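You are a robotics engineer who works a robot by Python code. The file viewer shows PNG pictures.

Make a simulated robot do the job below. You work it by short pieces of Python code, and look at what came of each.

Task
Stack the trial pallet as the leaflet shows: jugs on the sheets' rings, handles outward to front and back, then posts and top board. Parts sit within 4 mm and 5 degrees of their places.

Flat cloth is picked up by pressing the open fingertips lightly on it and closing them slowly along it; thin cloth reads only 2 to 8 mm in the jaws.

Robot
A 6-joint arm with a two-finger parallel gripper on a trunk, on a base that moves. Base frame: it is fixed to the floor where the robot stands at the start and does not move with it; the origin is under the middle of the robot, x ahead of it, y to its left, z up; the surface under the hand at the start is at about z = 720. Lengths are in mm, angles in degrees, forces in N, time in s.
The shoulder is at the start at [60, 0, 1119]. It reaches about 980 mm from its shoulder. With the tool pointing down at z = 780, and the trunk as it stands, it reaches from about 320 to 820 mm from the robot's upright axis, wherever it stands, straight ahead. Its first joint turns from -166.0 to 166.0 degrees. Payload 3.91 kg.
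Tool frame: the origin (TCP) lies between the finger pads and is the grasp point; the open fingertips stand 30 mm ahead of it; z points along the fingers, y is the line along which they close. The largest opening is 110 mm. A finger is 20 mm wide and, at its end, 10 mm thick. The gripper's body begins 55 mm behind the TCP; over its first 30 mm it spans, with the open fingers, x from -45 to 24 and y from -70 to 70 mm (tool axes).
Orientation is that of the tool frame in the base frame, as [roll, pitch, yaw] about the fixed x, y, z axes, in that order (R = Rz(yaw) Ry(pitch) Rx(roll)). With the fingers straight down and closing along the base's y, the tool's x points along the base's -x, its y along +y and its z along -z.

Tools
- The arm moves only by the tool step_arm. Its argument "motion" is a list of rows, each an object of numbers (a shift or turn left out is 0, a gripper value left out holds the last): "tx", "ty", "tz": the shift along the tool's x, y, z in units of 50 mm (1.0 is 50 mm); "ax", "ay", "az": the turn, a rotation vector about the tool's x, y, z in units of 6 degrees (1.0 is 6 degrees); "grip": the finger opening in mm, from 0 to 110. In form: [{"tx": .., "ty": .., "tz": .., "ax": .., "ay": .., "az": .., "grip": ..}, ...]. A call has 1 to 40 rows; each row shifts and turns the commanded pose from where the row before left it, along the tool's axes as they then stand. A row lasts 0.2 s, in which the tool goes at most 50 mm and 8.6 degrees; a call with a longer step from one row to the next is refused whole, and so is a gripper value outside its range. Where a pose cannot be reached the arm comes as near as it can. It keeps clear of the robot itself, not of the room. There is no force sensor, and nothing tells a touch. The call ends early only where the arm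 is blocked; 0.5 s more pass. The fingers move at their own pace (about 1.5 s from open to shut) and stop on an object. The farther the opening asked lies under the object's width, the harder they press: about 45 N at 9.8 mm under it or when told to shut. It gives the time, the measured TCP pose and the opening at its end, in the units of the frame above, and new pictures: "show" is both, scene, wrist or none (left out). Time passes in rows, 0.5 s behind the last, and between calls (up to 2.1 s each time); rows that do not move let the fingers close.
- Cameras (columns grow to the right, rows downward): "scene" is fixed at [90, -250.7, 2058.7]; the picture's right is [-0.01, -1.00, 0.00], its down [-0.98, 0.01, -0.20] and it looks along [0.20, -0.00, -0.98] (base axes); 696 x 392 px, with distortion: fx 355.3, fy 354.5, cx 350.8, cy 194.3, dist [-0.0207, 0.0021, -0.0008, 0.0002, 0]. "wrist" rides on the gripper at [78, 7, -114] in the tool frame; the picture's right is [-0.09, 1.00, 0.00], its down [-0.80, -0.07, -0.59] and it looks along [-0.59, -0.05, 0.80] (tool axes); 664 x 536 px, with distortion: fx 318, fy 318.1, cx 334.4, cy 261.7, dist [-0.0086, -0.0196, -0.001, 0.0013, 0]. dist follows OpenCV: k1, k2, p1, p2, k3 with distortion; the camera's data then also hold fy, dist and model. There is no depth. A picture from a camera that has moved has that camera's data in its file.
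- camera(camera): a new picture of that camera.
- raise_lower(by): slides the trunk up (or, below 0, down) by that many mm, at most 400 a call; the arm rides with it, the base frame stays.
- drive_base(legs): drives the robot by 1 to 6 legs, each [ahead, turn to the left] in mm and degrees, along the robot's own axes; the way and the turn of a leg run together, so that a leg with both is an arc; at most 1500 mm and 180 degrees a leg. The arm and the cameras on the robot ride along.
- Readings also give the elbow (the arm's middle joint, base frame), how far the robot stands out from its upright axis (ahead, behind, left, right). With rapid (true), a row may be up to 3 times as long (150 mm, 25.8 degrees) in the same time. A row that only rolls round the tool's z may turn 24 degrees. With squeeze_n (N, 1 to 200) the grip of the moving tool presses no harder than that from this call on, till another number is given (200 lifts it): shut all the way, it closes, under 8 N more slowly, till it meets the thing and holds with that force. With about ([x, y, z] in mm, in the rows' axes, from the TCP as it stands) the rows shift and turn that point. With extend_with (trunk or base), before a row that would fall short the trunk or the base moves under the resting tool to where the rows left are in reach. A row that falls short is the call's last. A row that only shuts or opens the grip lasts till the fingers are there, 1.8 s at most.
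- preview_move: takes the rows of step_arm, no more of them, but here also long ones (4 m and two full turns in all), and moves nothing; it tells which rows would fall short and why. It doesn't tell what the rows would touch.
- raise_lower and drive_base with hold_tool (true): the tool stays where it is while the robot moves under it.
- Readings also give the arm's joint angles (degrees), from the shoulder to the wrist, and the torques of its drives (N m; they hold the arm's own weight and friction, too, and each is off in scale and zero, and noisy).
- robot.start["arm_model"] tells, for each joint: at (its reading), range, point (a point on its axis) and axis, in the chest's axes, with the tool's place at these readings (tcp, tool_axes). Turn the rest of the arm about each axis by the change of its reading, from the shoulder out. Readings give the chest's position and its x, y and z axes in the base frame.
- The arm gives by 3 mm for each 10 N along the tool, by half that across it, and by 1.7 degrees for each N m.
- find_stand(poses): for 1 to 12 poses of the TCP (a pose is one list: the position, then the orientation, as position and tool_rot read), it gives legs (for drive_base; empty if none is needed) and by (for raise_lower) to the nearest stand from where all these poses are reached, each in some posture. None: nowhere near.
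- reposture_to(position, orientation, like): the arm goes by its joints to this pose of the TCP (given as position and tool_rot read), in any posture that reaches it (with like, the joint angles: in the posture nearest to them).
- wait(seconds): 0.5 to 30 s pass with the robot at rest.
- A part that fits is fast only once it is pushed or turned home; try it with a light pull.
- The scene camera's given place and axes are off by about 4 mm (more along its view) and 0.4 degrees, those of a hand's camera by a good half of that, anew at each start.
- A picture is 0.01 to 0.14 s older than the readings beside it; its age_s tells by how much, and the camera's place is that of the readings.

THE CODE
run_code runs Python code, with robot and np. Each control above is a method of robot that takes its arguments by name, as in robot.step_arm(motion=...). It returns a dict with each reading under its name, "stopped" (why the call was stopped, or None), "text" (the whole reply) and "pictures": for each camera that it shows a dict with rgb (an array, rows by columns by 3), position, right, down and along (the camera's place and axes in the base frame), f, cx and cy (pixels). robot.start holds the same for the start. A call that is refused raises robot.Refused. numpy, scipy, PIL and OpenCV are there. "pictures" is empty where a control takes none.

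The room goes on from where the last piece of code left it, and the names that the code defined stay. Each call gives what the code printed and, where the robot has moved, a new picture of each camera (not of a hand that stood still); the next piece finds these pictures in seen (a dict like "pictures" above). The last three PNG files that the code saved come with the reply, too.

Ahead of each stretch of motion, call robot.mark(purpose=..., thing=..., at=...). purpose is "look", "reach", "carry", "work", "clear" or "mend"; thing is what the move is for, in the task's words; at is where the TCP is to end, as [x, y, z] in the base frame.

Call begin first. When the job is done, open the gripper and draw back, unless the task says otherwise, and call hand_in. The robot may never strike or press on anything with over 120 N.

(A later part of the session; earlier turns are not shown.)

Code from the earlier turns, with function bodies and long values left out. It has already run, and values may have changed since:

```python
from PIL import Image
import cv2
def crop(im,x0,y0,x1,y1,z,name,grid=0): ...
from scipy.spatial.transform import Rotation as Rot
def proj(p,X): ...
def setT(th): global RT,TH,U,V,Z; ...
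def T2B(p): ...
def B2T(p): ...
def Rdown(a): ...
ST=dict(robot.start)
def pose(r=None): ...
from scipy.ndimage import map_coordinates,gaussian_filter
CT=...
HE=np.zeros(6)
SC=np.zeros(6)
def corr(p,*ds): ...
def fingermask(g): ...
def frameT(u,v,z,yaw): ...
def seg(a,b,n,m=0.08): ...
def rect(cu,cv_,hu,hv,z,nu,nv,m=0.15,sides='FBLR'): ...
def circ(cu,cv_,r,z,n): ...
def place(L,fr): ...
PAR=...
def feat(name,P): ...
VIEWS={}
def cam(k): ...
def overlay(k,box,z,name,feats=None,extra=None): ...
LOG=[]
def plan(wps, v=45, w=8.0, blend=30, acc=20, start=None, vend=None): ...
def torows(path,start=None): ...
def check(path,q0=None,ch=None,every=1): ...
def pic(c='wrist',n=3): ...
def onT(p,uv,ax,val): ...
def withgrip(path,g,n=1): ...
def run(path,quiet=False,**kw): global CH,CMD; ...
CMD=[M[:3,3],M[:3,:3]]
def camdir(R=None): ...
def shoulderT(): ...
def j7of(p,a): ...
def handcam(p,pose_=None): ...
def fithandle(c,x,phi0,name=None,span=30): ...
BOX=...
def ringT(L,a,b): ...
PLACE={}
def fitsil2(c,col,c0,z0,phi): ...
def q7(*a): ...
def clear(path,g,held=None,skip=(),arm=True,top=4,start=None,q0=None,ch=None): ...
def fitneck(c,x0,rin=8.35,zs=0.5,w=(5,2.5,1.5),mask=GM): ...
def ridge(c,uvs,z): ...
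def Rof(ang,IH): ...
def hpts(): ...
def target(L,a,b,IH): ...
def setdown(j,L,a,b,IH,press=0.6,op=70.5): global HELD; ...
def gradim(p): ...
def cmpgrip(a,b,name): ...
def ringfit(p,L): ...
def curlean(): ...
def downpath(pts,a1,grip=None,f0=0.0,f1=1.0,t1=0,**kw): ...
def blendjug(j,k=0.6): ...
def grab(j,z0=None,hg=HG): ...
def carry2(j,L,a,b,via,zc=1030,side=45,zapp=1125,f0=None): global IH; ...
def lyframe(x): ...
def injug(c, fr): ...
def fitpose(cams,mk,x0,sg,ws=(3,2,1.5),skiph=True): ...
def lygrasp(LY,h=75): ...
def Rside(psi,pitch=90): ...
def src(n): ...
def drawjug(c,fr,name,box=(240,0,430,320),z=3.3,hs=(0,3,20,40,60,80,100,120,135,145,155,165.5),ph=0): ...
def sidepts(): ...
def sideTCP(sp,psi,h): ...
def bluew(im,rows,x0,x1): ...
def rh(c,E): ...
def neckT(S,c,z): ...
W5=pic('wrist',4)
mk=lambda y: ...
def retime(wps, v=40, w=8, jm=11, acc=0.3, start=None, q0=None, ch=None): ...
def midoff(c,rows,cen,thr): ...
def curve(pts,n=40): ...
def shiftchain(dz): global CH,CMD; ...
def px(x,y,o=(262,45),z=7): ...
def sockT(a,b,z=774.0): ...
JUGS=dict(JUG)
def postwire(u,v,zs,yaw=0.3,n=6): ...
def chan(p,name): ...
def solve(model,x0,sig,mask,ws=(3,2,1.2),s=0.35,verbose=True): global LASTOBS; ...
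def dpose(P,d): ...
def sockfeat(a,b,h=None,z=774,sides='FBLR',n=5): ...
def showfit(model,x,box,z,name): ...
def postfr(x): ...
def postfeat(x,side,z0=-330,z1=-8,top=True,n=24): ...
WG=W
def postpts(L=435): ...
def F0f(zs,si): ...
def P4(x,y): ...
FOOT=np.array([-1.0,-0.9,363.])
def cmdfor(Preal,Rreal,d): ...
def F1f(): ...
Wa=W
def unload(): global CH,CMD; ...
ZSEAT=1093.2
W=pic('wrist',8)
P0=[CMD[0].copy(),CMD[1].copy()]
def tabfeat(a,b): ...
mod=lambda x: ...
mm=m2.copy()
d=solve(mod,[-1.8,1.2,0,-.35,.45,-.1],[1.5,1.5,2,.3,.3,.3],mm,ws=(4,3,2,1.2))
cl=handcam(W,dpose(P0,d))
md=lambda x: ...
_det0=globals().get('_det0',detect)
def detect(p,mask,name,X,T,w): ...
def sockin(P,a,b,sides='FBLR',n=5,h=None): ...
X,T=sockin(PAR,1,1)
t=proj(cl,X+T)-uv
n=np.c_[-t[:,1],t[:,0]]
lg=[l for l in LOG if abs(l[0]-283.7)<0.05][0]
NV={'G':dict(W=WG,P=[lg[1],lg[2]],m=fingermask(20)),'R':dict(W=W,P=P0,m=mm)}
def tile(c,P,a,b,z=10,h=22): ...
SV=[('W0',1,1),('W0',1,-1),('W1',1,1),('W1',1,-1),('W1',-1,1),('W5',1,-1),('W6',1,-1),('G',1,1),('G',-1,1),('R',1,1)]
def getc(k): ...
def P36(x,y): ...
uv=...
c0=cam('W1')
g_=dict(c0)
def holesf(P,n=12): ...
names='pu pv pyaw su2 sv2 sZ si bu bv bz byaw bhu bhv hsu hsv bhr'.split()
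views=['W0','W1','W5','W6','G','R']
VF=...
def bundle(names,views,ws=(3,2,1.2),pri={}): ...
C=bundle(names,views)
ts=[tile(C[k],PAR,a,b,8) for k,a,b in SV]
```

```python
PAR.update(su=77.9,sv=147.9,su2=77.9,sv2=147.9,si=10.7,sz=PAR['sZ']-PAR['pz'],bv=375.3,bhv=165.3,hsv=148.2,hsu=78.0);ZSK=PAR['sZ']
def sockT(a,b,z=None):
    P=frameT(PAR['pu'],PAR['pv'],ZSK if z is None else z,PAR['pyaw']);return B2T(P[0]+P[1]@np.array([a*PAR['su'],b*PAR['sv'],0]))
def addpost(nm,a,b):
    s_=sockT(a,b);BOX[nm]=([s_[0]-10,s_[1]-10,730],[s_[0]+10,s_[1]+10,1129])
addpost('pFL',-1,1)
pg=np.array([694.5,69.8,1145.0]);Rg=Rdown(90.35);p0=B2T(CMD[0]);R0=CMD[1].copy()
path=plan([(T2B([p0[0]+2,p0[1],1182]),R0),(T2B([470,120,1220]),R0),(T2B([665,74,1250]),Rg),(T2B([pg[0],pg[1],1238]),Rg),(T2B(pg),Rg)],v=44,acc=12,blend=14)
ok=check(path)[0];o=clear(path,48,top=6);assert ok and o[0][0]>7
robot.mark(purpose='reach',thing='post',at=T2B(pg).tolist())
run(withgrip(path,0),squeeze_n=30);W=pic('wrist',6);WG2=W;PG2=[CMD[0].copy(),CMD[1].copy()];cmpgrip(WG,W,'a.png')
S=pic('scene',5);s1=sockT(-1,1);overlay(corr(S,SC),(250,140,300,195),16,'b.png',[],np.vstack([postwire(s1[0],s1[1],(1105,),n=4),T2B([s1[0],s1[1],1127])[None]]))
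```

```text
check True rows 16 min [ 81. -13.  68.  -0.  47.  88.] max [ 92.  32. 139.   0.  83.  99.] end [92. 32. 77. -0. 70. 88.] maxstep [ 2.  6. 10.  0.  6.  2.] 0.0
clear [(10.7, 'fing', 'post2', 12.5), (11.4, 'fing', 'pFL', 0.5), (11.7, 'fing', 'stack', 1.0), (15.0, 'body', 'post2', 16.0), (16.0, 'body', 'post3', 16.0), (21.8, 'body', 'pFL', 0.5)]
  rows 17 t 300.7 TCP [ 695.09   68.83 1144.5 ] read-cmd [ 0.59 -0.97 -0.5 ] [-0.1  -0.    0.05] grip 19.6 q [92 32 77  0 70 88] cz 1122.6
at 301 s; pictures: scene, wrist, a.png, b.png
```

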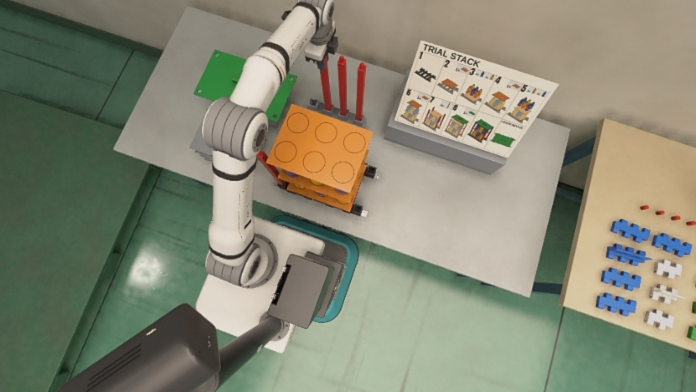

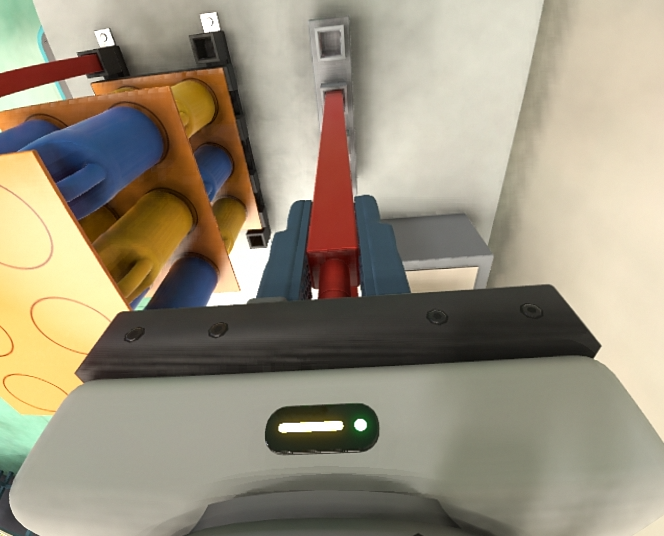

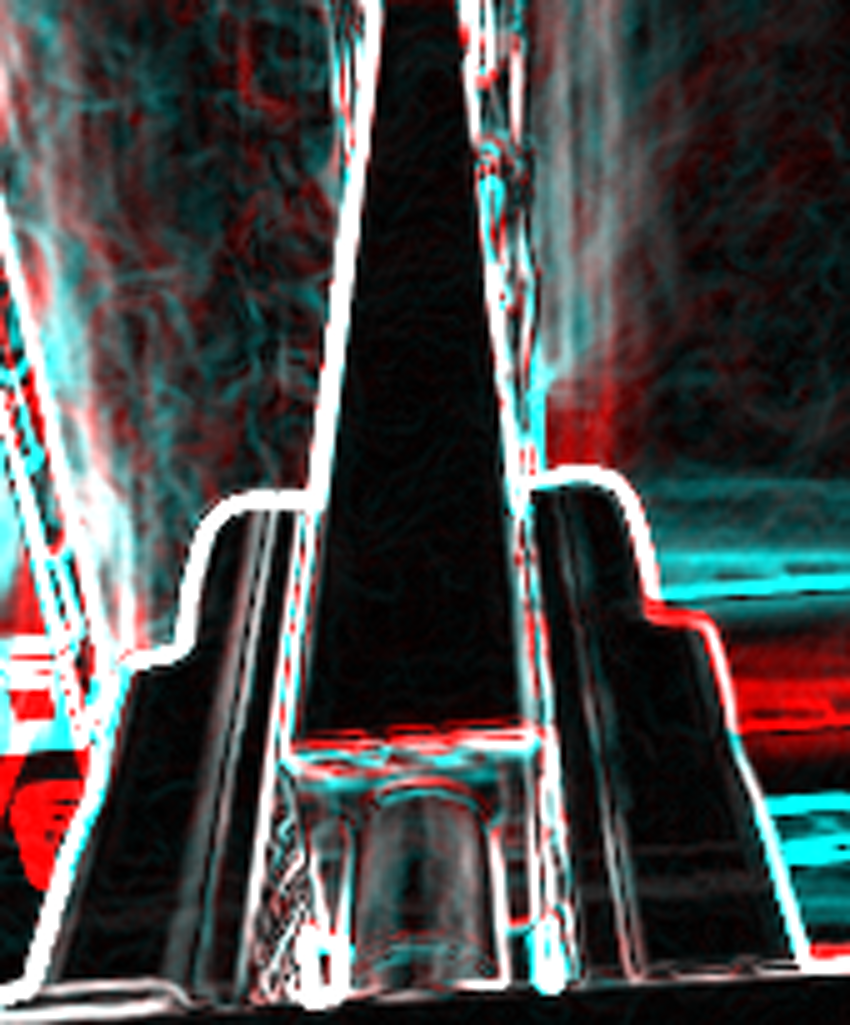

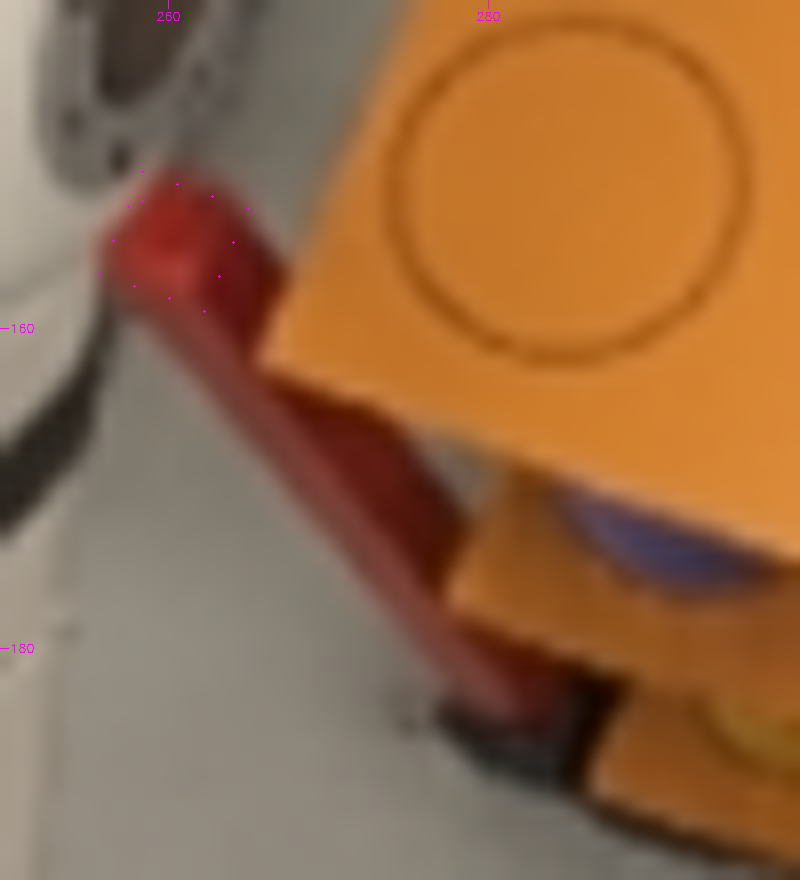

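```python
BOX.pop('post2');DSYS=np.array([-1.2,0.2,-1.0,-0.28,0.03,0.03])
def footpix(W):
    # the foot's near edge and both long edges of the post, in the tool frame
    ct=dict(corr(CT,HE));ct['rgb']=W['rgb']
    def md(x):
        X1=[seg([x[0]+10+(x[2]-x[0])*0.0,x[1]+s_*10,363],[x[2]+10,x[3]+s_*10,-11.5],60,0.02) for s_ in(1,-1)]
        X=np.vstack([a[:48] for a,b in X1]);T=np.vstack([b[:48] for a,b in X1])
        return ct,[('red',X,T),('red',)+seg([x[0]+10,x[1]-10,363],[x[0]+10,x[1]+10,363],7,0.2)]
    return solve(md,[-1,-0.9,-1,-0.5],[3,2,0.5,1],None,ws=(3,2,1.2)),md
def postplace(a,b,via,lift=58):
    p0=B2T(CMD[0]);R0=CMD[1].copy();Rr=Rdown(90*b+PAR['pyaw']);tp,tR=cmdfor(T2B(sockT(a,b,ZSK+10))-Rr@FOOT,Rr,DSYS*[1,1,1,b,b,1]);t=B2T(tp)
    path=plan([(T2B(p0+[0,0,lift+12]),R0)]+[(T2B(v_),tR) for v_ in via]+[(T2B(t+[0,0,34]),tR),(tp,tR)],v=34,acc=9,blend=16)
    ok=check(path)[0];o=clear(path[3:],20,postpts(378),start=path[2][:2],skip=('pallet',),top=6)
    print(robot.preview_move(motion=torows(path))['text'][:100]);assert ok and o[0][0]>8
    robot.mark(purpose='carry',thing='post',at=T2B([t[0],t[1],ZSEAT]).tolist())
    run(path)
postplace(1,1,[(640,120,1215),(580,143,1200)])
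W=pic('wrist',8);xf,md=footpix(W);showfit(md,xf,(305,60,365,120),18,'b.png')
```

```text
check True rows 13 min [84. 10. 71. -0. 59. 88.] max [ 92.  32. 110.   0.  79.  96.] end [ 84.  11. 110.   0.  59.  96.] maxstep [2. 4. 6. 0. 3. 2.] 0.0
clear [(13.2, 'held', 'stack', 9.5), (16.1, 'fing', 'stack', 10.0), (24.0, 'held', 'rack', 0.5), (42.1, 'fing', 'post3', 0.5), (42.1, 'held', 'post3', 0.5), (56.7, 'held', 'board', 6.0)]
every row is in reach
  rows 13 t 303.5 TCP [ 534.52  138.87 1145.2 ] read-cmd [ 1.5   0.78 -1.22] [0.02 0.03 0.14] grip 19.6 q [ 84  11 110   0  59  96] cz 1122.6
x [ 1.41 -0.47 -0.86  0.03] sd [0.26 0.15 0.46 0.2 ] [('red', 71, 0.03), ('red', 7, 0.01)]
at 304 s; pictures: scene, wrist, b.png
```

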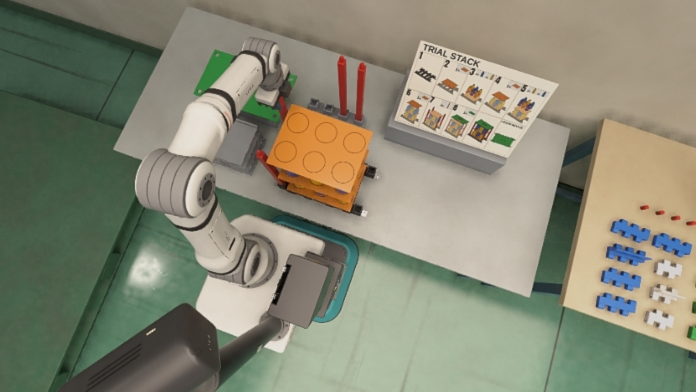

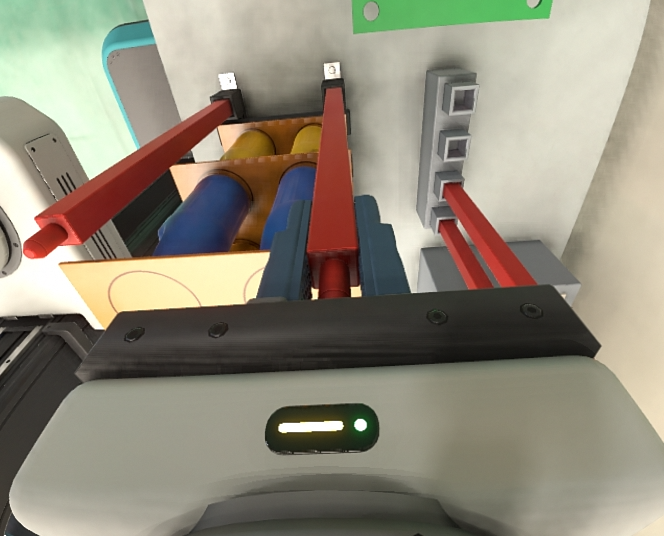

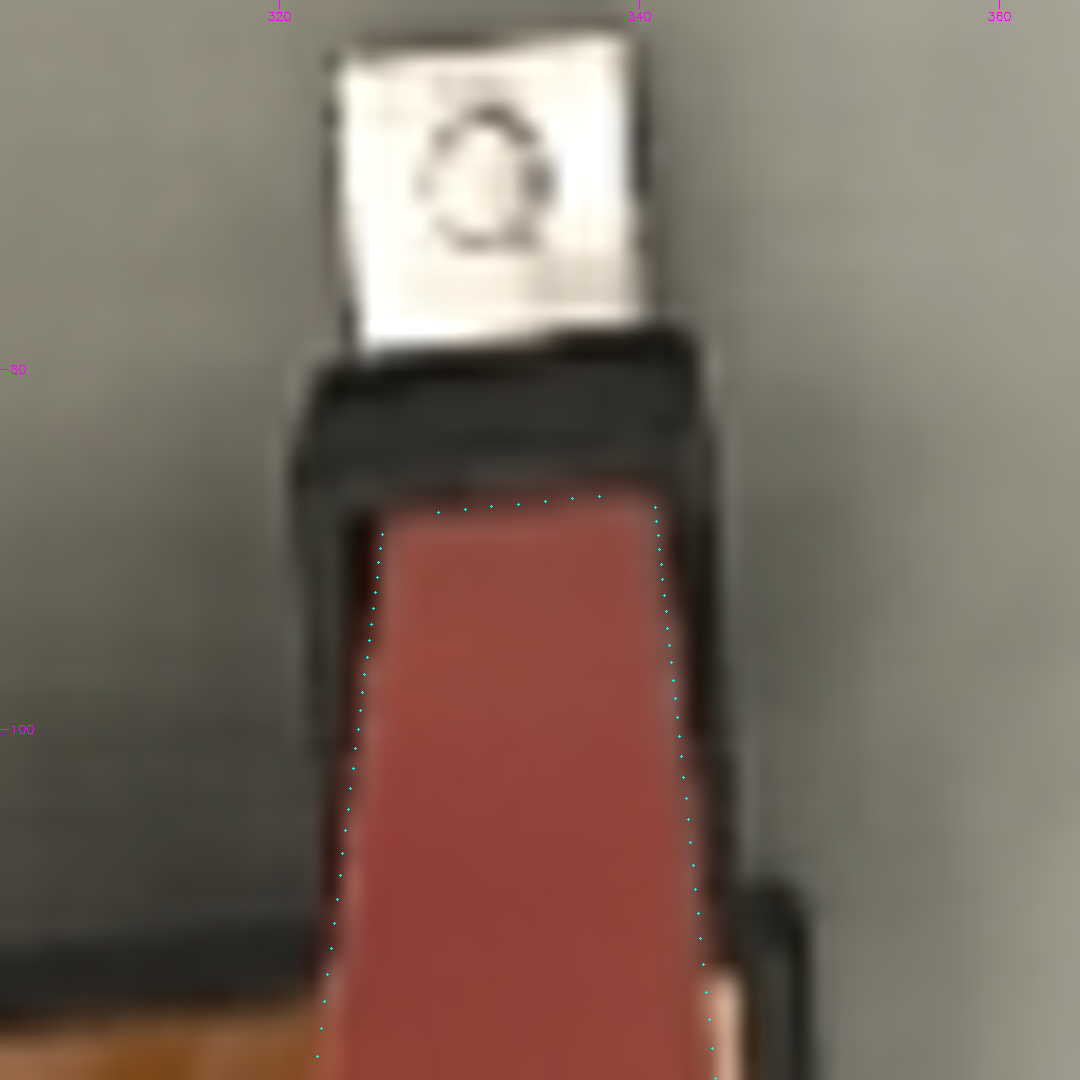

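```python
def sockrel(W,xf,b,zr,name='b.png'):
    # socket against the foot, in the picture alone; zr: TCP height (real); returns foot - socket in tool x,y
    ct=dict(corr(CT,HE));ct['rgb']=W['rgb'];zt=zr-ZSK
    def md(x):
        F=[('lum'+sg,)+seg([x[0]+16-2,x[1]+s_*x[2],zt],[x[0]-2,x[1]+s_*x[2],zt],8,0.0) for s_,sg in((1,'+'),(-1,'-'))]
        F.append(('lum-',)+seg([x[0]+16,x[1]-8,zt+ZB],[x[0]+16,x[1]+8,zt+ZB],8,0.0))
        return ct,F
    x=solve(md,[xf[0],xf[1],15.6],[4,3,1],None,ws=(4,2.5,1.5))
    md2=lambda x:(ct,md(x)[1]+[('in',)+place(rect(0,0,10.8,10.8,0,6,6,0.05),(np.array([x[0],x[1],zt]),np.eye(3))),('red',)+place(rect(0,0,10,10,0,6,6,0.05),(np.array([xf[0],xf[1],363]),np.eye(3)))])
    g_=dict(ct);g_['rgb']=(np.clip(W['rgb']/150.,0,1)**0.7*255).astype(np.uint8);showfit(lambda x:(g_,md2(x)[1]),x,(308,68,358,113),22,name)
    e=np.r_[xf[:2]-x[:2],0];print('foot - socket (table axes)',B2T(CMD[1]@e).round(2),'height',round(zt-363,1));return B2T(CMD[1]@e)
ZB=48.
e=sockrel(W,xf,1,B2T(pose()[0])[2]-0.7,'a.png')
```

```text
x [-0.26 -3.79 14.63] sd [0.3  0.94 0.86] [('lum+', 6, 0.32), ('lum-', 3, 3.58), ('lum-', 8, 0.14)]
foot - socket (table axes) [3.31 1.69 0.01] height 9.1
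at 304 s; pictures: a.png
```

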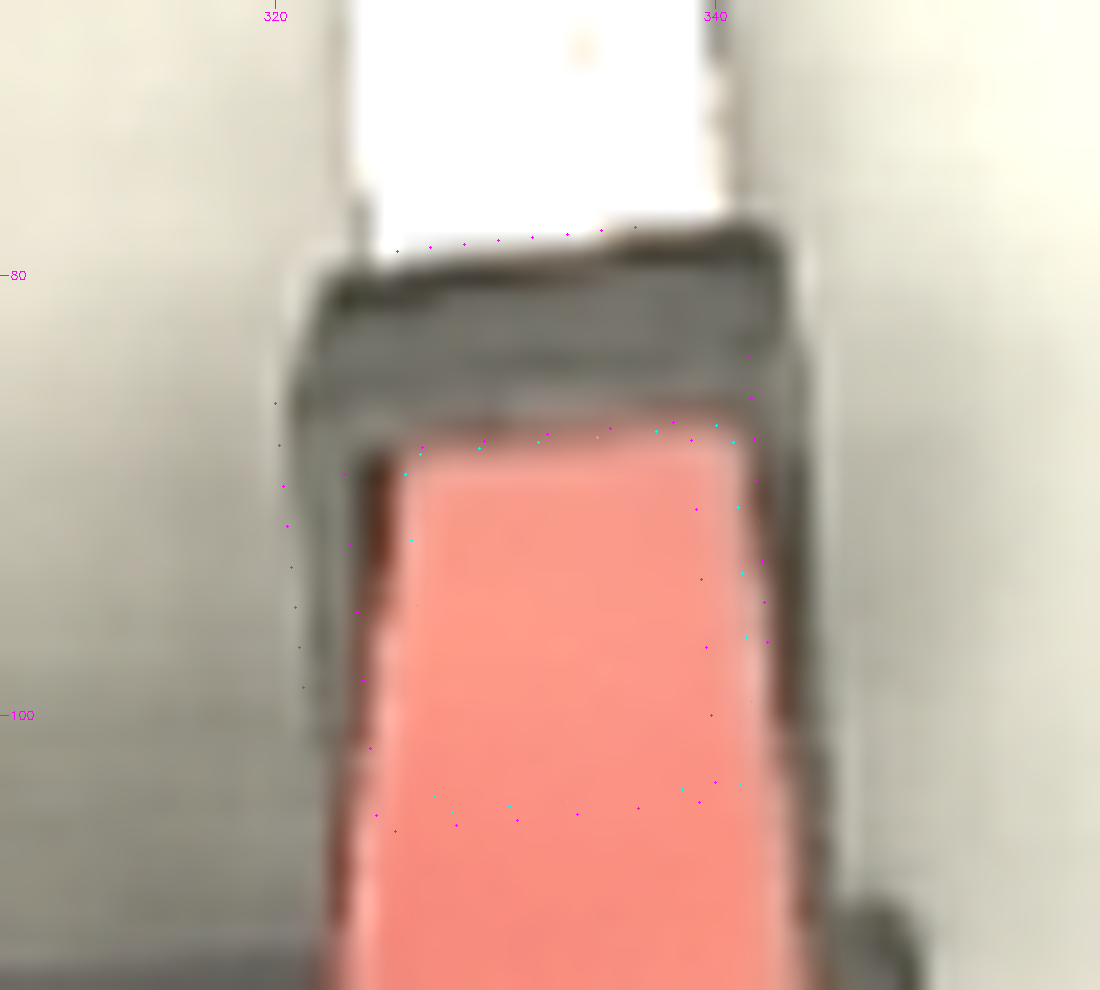

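```python
def sockrel(W,xf,b,zr,name='b.png'):
    ct=dict(corr(CT,HE));ct['rgb']=W['rgb'];zt=zr-ZSK
    def md(x):
        F=[('drk'+sg,)+seg([x[0]+15,x[1]+s_*x[2],zt],[x[0]+1,x[1]+s_*x[2],zt],8,0.0) for s_,sg in((1,'-'),(-1,'+'))]
        F.append(('lum-',)+seg([x[0]+16,x[1]-8,zt+ZB],[x[0]+16,x[1]+8,zt+ZB],8,0.0))
        return ct,F
    x=solve(md,[xf[0],xf[1],15.2],[4,3,1],None,ws=(4,2.5,1.5))
    md2=lambda x:(ct,md(x)[1]+[('in',)+place(rect(0,0,10.8,10.8,0,6,6,0.05),(np.array([x[0],x[1],zt]),np.eye(3))),('red',)+place(rect(0,0,10,10,0,6,6,0.05),(np.array([xf[0],xf[1],363]),np.eye(3)))])
    g_=dict(ct);g_['rgb']=(np.clip(W['rgb']/150.,0,1)**0.7*255).astype(np.uint8);showfit(lambda x:(g_,md2(x)[1]),x,(308,68,358,113),22,name)
    e=np.r_[xf[:2]-x[:2],0];print('foot - socket (table axes)',B2T(CMD[1]@e).round(2),'height',round(zt-363,1));return B2T(CMD[1]@e)
e=sockrel(W,xf,1,B2T(pose()[0])[2]-0.7,'a.png')
# the same measure on the seated first post, as a zero check
ct=dict(corr(CT,HE));ct['rgb']=Wa['rgb'];xa,_=footpix(Wa);sockrel(Wa,np.array([-1.0,-0.9]),1,1093.0,'b.png')
```

```text
x [-0.24 -1.72 15.95] sd [0.3  0.23 0.22] [('drk-', 8, 0.19), ('drk+', 8, 0.13), ('lum-', 8, 0.11)]
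foot - socket (table axes) [1.24 1.66 0.01] height 9.1
x [-1.83 -0.39 -1.21 -0.11] sd [0.86 0.18 0.46 0.17] [('red', 80, 0.09)]
x [ 1.08  0.   15.95] sd [0.26 0.2  0.2 ] [('drk-', 8, 0.12), ('drk+', 8, 0.08), ('lum-', 8, 0.06)]
foot - socket (table axes) [-0.89 -2.08 -0.01] height -42.4
at 304 s; pictures: a.png, b.png
```

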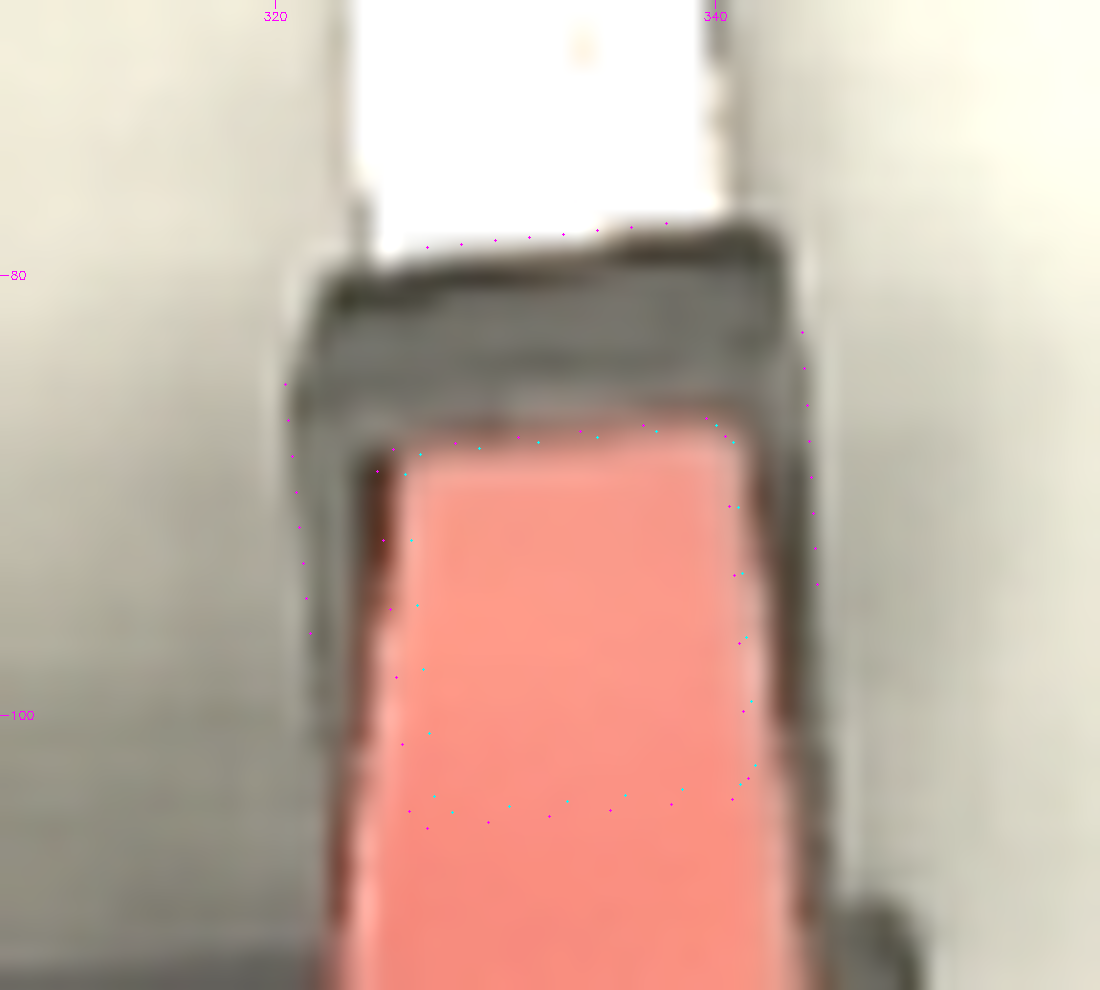

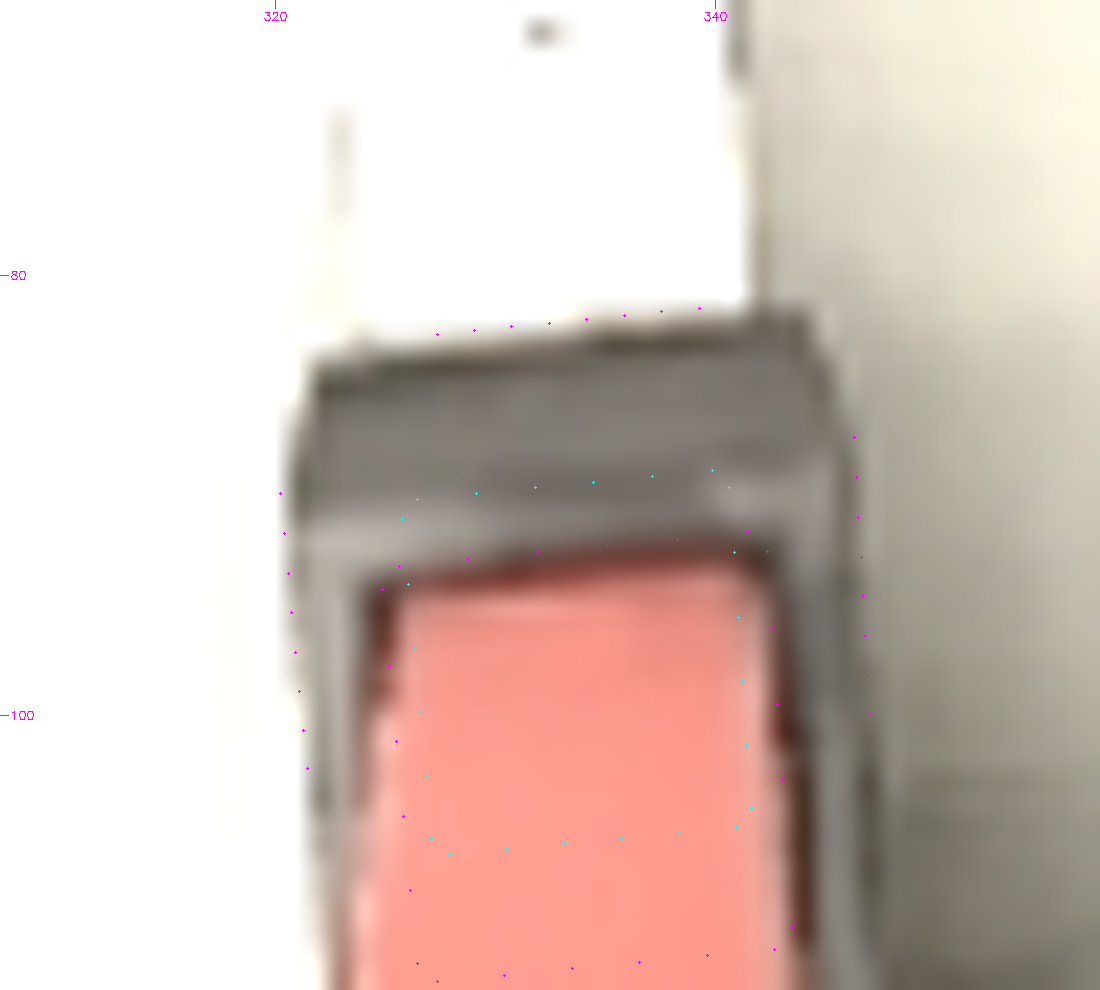

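```python
def mouth(corr_uv,h,depth=8):
    p0=CMD[0]+T2B([corr_uv[0],corr_uv[1],0]);R=CMD[1].copy();e0=B2T(pose()[0]-CMD[0])[2]
    path=plan([(p0-Z*(h-5),R),(p0-Z*(h+depth),R)],v=6,acc=5,blend=0.5);assert check(path)[0]
    tq0=np.array(ST['joint torques']);run(path);print('torque change',np.array(ST['joint torques'])-tq0,'held back',round(LOG[-1][3][2]-e0,1))
    return LOG[-1][3][2]-e0
hb=mouth([-1.1,-2.2],9.1);W=pic('wrist',8);e=sockrel(W,xf,1,B2T(pose()[0])[2]-0.7,'a.png')
```

```text
check True rows 4 min [ 84.  11. 111.   0.  56.  96.] max [ 84.  12. 112.   0.  59.  96.] end [ 84.  12. 112.   0.  56.  96.] maxstep [0. 0. 1. 0. 1. 0.] 0.0
  rows 4 t 304.7 TCP [ 531.72  137.51 1129.6 ] read-cmd [-0.47  1.46  0.51] [0.02 0.02 0.12] grip 19.6 q [ 84  12 112   0  56  96] cz 1122.6
torque change [ 0.46  0.44 -0.12  0.47  0.02 -0.06 -0.01] held back 1.5
x [ 2.11 -1.61 14.22] sd [0.28 0.24 0.24] [('drk-', 6, 0.06), ('drk+', 8, 0.18), ('lum-', 8, 0.1)]
foot - socket (table axes) [ 1.15 -0.69 -0.  ] height -6.5
at 305 s; pictures: scene, wrist, a.png
```

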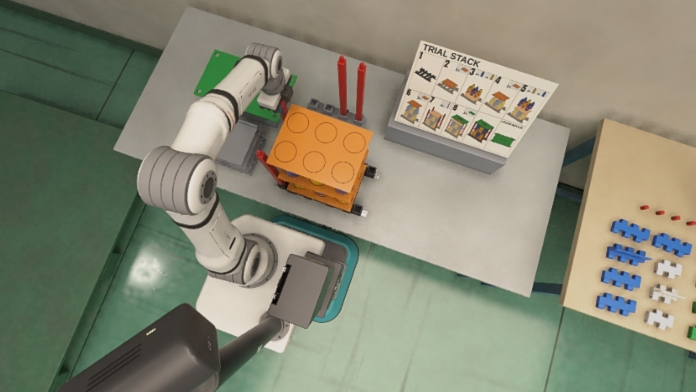

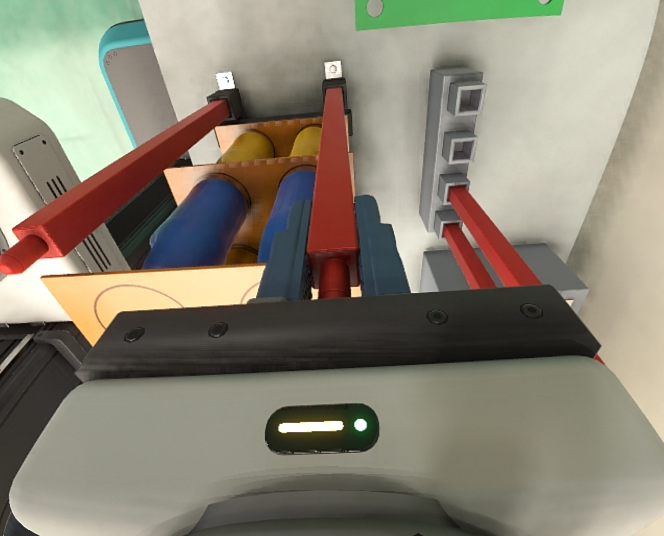

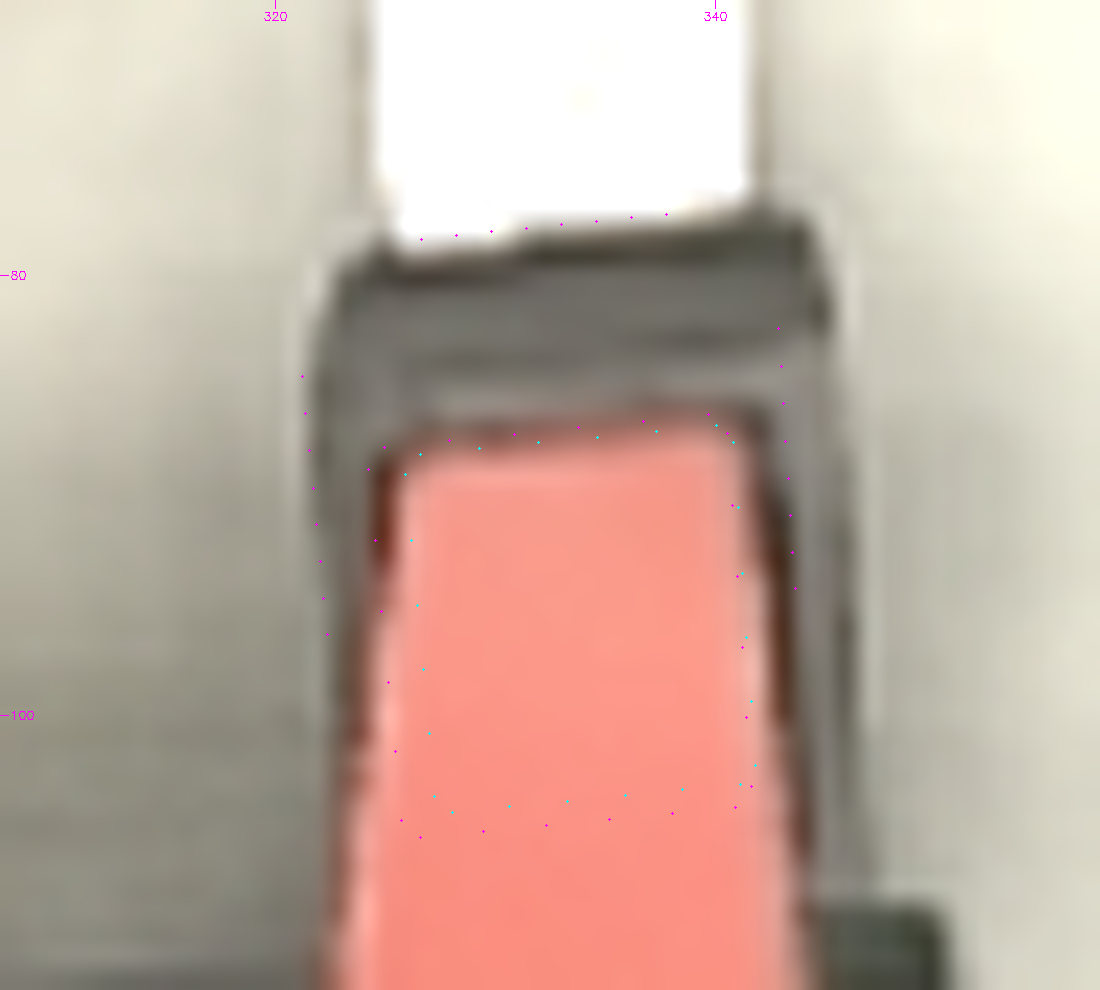

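```python
def seat(zs,du=0,dv=0,press=3.5):
    p0=B2T(CMD[0]);tq0=np.array(ST['joint torques'])
    path=plan([(T2B([p0[0]+du,p0[1]+dv,zs-press]),CMD[1])],v=12,acc=6,vend=3);assert check(path)[0]
    run(path);print('torque change',np.array(ST['joint torques'])-tq0,'z read',B2T(pose()[0])[2]);unload()
seat(1093.2,0.3,0.2)
```

```text
check True rows 6 min [ 84.  12. 112.   0.  51.  96.] max [ 84.  15. 115.   0.  56.  96.] end [ 84.  15. 115.   0.  51.  96.] maxstep [0. 1. 1. 0. 1. 0.] 0.0
  rows 6 t 306.2 TCP [ 530.59  137.1  1092.8 ] read-cmd [-1.81  0.58  3.1 ] [-0.18 -0.08  0.09] grip 19.6 q [ 84  14 115   0  51  96] cz 1122.8
torque change [-0.17  3.67  0.11  2.78  0.06  0.14  0.03] z read 1092.8
at 306 s; pictures: scene, wrist
```

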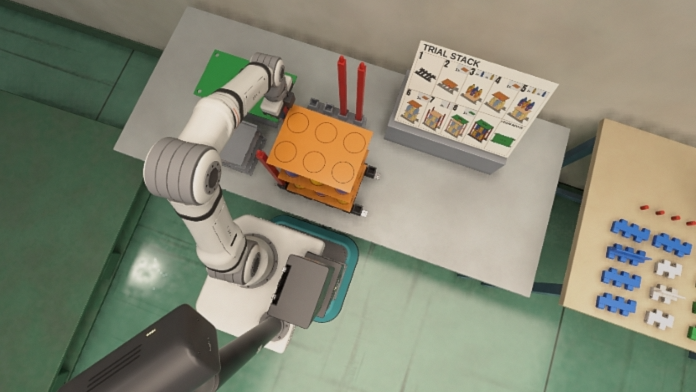

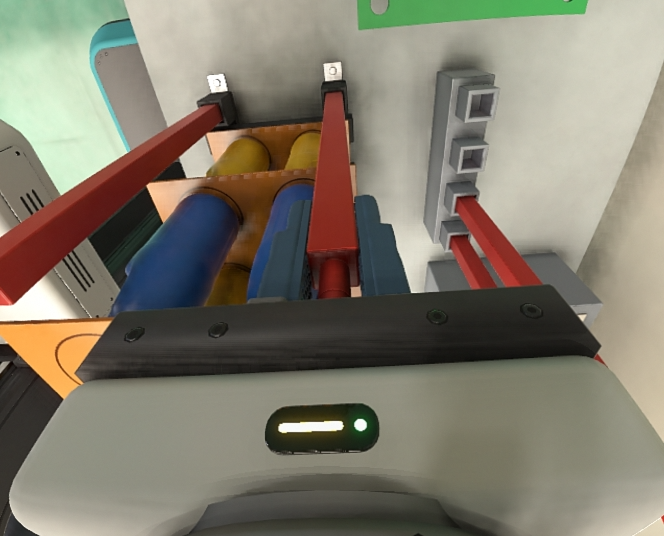

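```python
addpost('pBL',1,1)
def release_and_fetch(pg,a1,via,f0,f1,dry=False):
    p0=B2T(CMD[0]);R0=CMD[1].copy();st=[T2B(p0+[0,0,3]),R0]
    first=[(st[0],R0,None),(st[0],R0,48)]
    pts=[p0+[0,0,3],(p0[0],p0[1],1180)]+list(via)+[(pg[0],pg[1],1236),tuple(pg)]
    P=np.array(pts,float);S_=np.r_[0,np.cumsum(np.linalg.norm(np.diff(P,axis=0),axis=1))];a0=camdir();j0=j7of(P[0],a0);j1=j7of(P[-1],a1);sh=shoulderT()
    arm=np.degrees(np.arctan2(P[:,1]-sh[1],P[:,0]-sh[0]));da=(arm[-1]-arm[0])-(j1-j0)
    s0,s1=S_[1]-f0,S_[-2]+f1;ss=np.unique(np.round(np.r_[S_[1:],np.linspace(s0,s1,9)],4))
    wps=[(T2B([np.interp(x,S_,P[:,k]) for k in range(3)]),Rdown(a0+da*np.clip((x-s0)/(s1-s0),0,1))) for x in ss]
    path=plan(wps,v=44,w=8.4,acc=12,blend=14,start=st)
    ok=check(path)[0];o=clear(path,48,top=6,start=st);full=first+withgrip(path,0);print(len(full),robot.preview_move(motion=torows(full[:40]))['text'][:100])
    assert ok and o[0][0]>7
    if dry:return
    robot.mark(purpose='clear',thing='post',at=T2B([p0[0],p0[1],1180]).tolist());run(first)
    robot.mark(purpose='reach',thing='post',at=T2B(pg).tolist());run(withgrip(path,0),squeeze_n=30)
release_and_fetch(np.array([695.0,-51,1145.]),-89.65,[(590,70,1225),(670,-30,1248)],10,0)
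W=pic('wrist',6);cmpgrip(WG,W,'a.png');WG4=W;PG4=[CMD[0].copy(),CMD[1].copy()]
```

```text
check True rows 29 min [  84.    9.   62.   -0.   52. -103.] max [103.  35. 114.   0.  85.  96.] end [ 103.   35.   73.   -0.   72. -103.] maxstep [1. 2. 4. 0. 5. 9.] 0.0
clear [(11.2, 'fing', 'stack', 0.5), (12.5, 'fing', 'pBL', 0.5), (12.6, 'fing', 'post4', 25.5), (15.0, 'body', 'post4', 29.0), (15.9, 'body', 'post3', 29.0), (22.8, 'body', 'pBL', 0.5)]
32 every row is in reach
  rows 2 t 307.0 TCP [ 531.11  136.86 1092.8 ] read-cmd [-1.28  0.34  0.09] [-0.19  0.01  0.09] grip 48.2 q [ 84  14 115   0  51  96] cz 1122.5
  rows 30 t 314.8 TCP [ 694.05  -49.7  1145.4 ] read-cmd [-0.95  1.3   0.4 ] [0.1  0.2  0.05] grip 19.2 q [ 103   35   73    0   72 -103] cz 1122.6
at 315 s; pictures: scene, wrist, a.png
```

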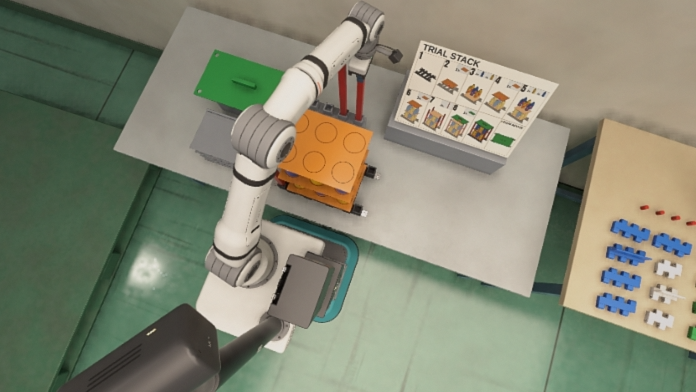

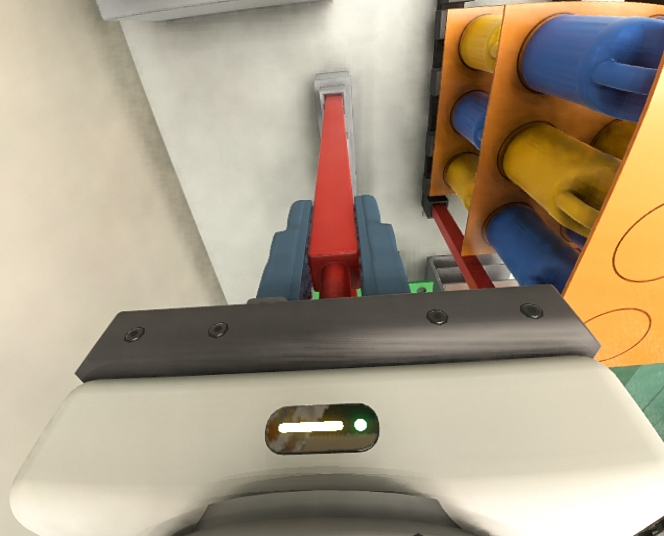

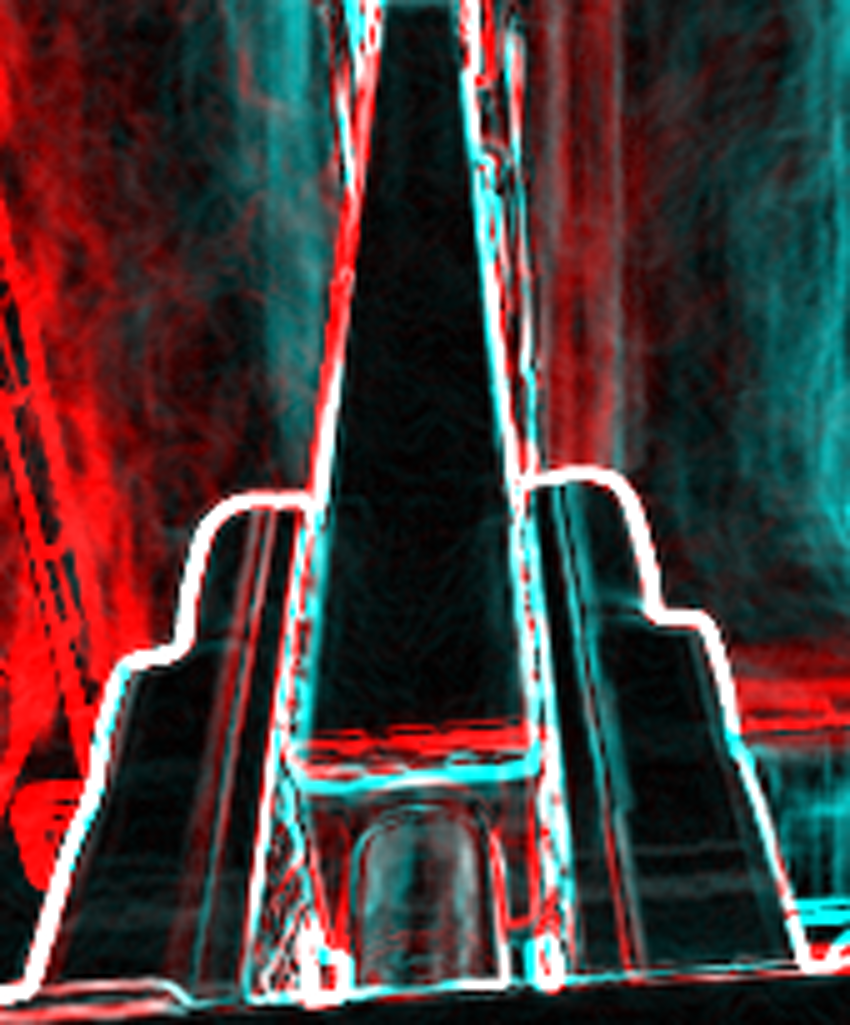

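```python
m=fingermask(20);P0=PG4
FB=[('ringL3',)+feat('ringL3',PAR),('edgeL1',)+feat('edgeL1:B',PAR),('edgeL2',)+feat('edgeL2:B',PAR),('edgeL3',)+feat('edgeL3:L',PAR)]
def arcs(L,a,b,a0,a1,n=10):
    fr=frameT(PAR[L+'u'],PAR[L+'v'],PAR[L+'z'],PAR[L+'yaw']);t=np.radians(np.linspace(a0,a1,n))
    return place([(np.c_[a*46+30.46*np.cos(t),b*86+30.46*np.sin(t),0*t],np.c_[-np.sin(t),np.cos(t),0*t])],fr)
FB+=[('ring',)+arcs(L,1,b,-80,70) for L in('L1','L2') for b in(1,0,-1)]
mod=lambda x:(handcam(W,dpose(P0,x)),FB)
d4=solve(mod,[-1,0,-1,0,0,0],[2,2,2,.4,.4,.3],m);cl=handcam(W,dpose(P0,d4));showfit(mod,d4,(410,0,664,370),3,'a.png')
for j in ('B5','Y1'):
    r=ringT('L2',*PLACE[j][1:])[0];x,n,e=fitsil2(cl,j[0],JUGS[j][:2],r[2],0);print(j,x-r,n,round(e,2),fithandle(cl,np.r_[JUGS[j][:2],r[2]],0,'b.png' if j=='B5' else None,15))
```

```text
x [-0.06  0.86 -0.08 -0.14  0.41  0.06] sd [0.3  0.49 0.19 0.06 0.05 0.09] [('ringL3', 22, 0.09), ('edgeL1', 20, 0.12), ('edgeL2', 3, 0.95), ('edgeL3', 3, 0.01), ('ring', 7, 0.57), ('ring', 10, 0.31), ('ring', 10, 0.46), ('ring', 9, 0.06), ('ring', 10, 0.19), ('ring', 10, 0.13)]
B5 [ 1.61 -1.41  0.  ] 83 0.37 (np.float64(4.0), np.float64(6.800000000000002), np.float64(7.488673215378351))
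Y1 [-1.42 -0.39  0.  ] 60 0.31 (np.float64(0.25), np.float64(6.800000000000002), np.float64(4.976857035128875))
at 315 s; pictures: a.png, b.png
```

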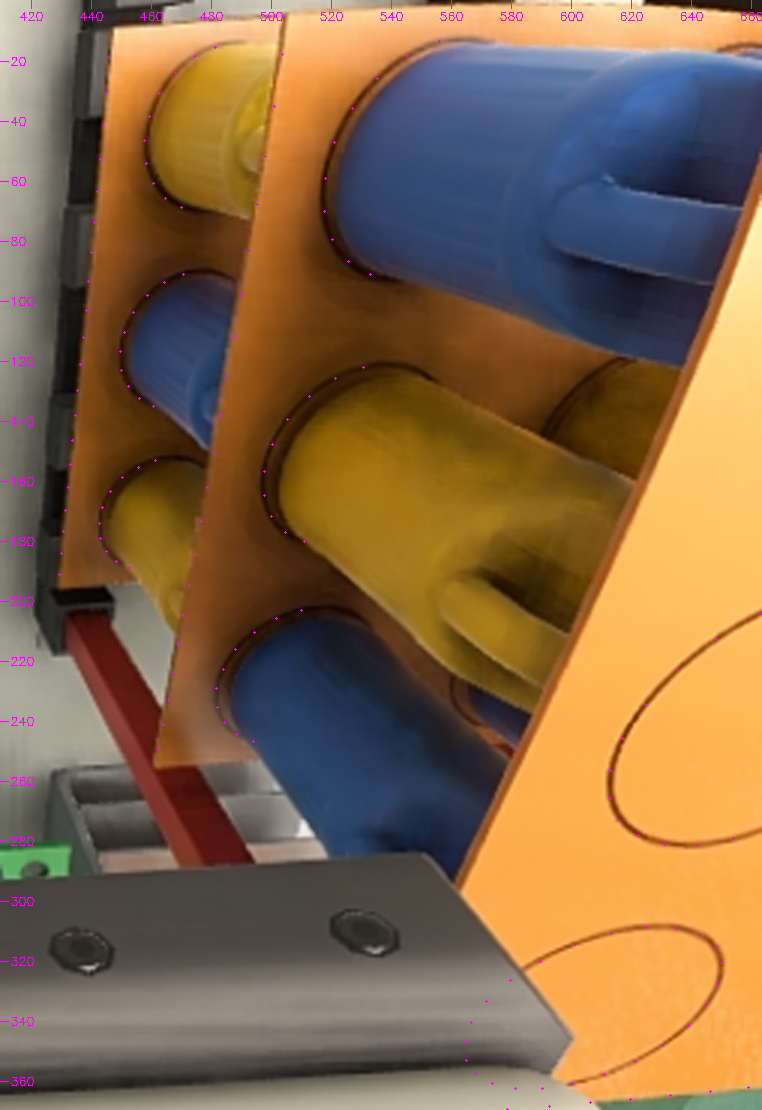

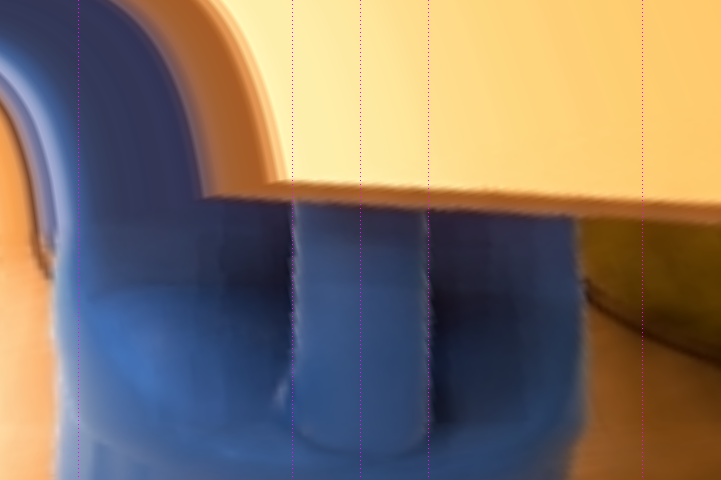

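```python
def azscan(c,cen,z0,hs,r_at,a0,a1,name=None):
    # brightness/colour along lines across the line of sight, on the upright plane at r_at from the jug's axis toward the camera
    O=B2T(c['position'])[:2];e=(O-cen)/np.linalg.norm(O-cen);n=np.array([-e[1],e[0]]);ys=np.arange(a0,a1,0.05)
    X=np.zeros((len(hs),len(ys),3));X[...,:2]=cen+e*r_at+ys[None,:,None]*n;X[...,2]=z0+np.array(hs)[:,None]
    uv=proj(c,T2B(X));im=np.stack([map_coordinates(c['rgb'][...,k].astype(float),[uv[...,1],uv[...,0]],order=3,mode='nearest') for k in range(3)],-1)
    return ys,im,np.degrees(np.arctan2(e[1],e[0])),np.linalg.norm(O-cen)
def handlerel(c,cen,z0,name,hb=(25,70),hh=(104,122)):
    ys,im,az,D=azscan(c,cen,z0,np.arange(hb[0],hb[1],1.),4,-36,36);f=(im[...,2]-im[...,0]).mean(0);g_=np.gradient(gaussian_filter(f,6))
    if abs(g_).max()<0.15:pass
    yl=ys[ys<0][np.abs(g_[ys<0]).argmax()];yr=ys[ys>0][np.abs(g_[ys>0]).argmax()];mid=(yl+yr)/2
    ys2,im2,_,_=azscan(c,cen,z0,np.arange(hh[0],hh[1],0.5),24.4*np.cos(np.radians(az)),-36,36);L=np.log(im2.mean((0,2))+10);g2=np.gradient(gaussian_filter(L,6))
    e0=-24.4*np.sin(np.radians(az));k=(ys2>e0-11)&(ys2<e0-2);k2=(ys2>e0+2)&(ys2<e0+11);hl=ys2[k][np.abs(g2[k]).argmax()];hr=ys2[k2][np.abs(g2[k2]).argmax()]
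    off=(hl+hr)/2-mid*(D-24)/(D-4);print('body',yl.round(2),yr.round(2),'handle',hl.round(2),hr.round(2),'view az',round(az,1),'angle',round(az+np.degrees(np.arcsin(off/24.4)),2))
    o=np.vstack([cv2.resize(im2[::-1],(1440,300)),cv2.resize(im[::-1],(1440,300))]).clip(0,255);o=((o/255)**0.6*255).astype(np.uint8)
    for y,r0,r1 in((yl,300,600),(yr,300,600),(hl,0,300),(hr,0,300)):o[r0:r1:6,int((y+36)*20)]=(255,0,255)
    Image.fromarray(o).save(name)
W=pic('wrist',10);cl=handcam(W,dpose(P0,d4))
handlerel(cl,ringT('L2',1,-1)[0][:2],937.7,'a.png')
c5b=handcam(W5,[l for l in LOG if abs(l[0]-236.9)<0.05][0][1:3])
```

```text
body -28.35 28.55 handle -1.45 11.85 view az -9.5 angle 2.6
at 315 s; pictures: a.png
```

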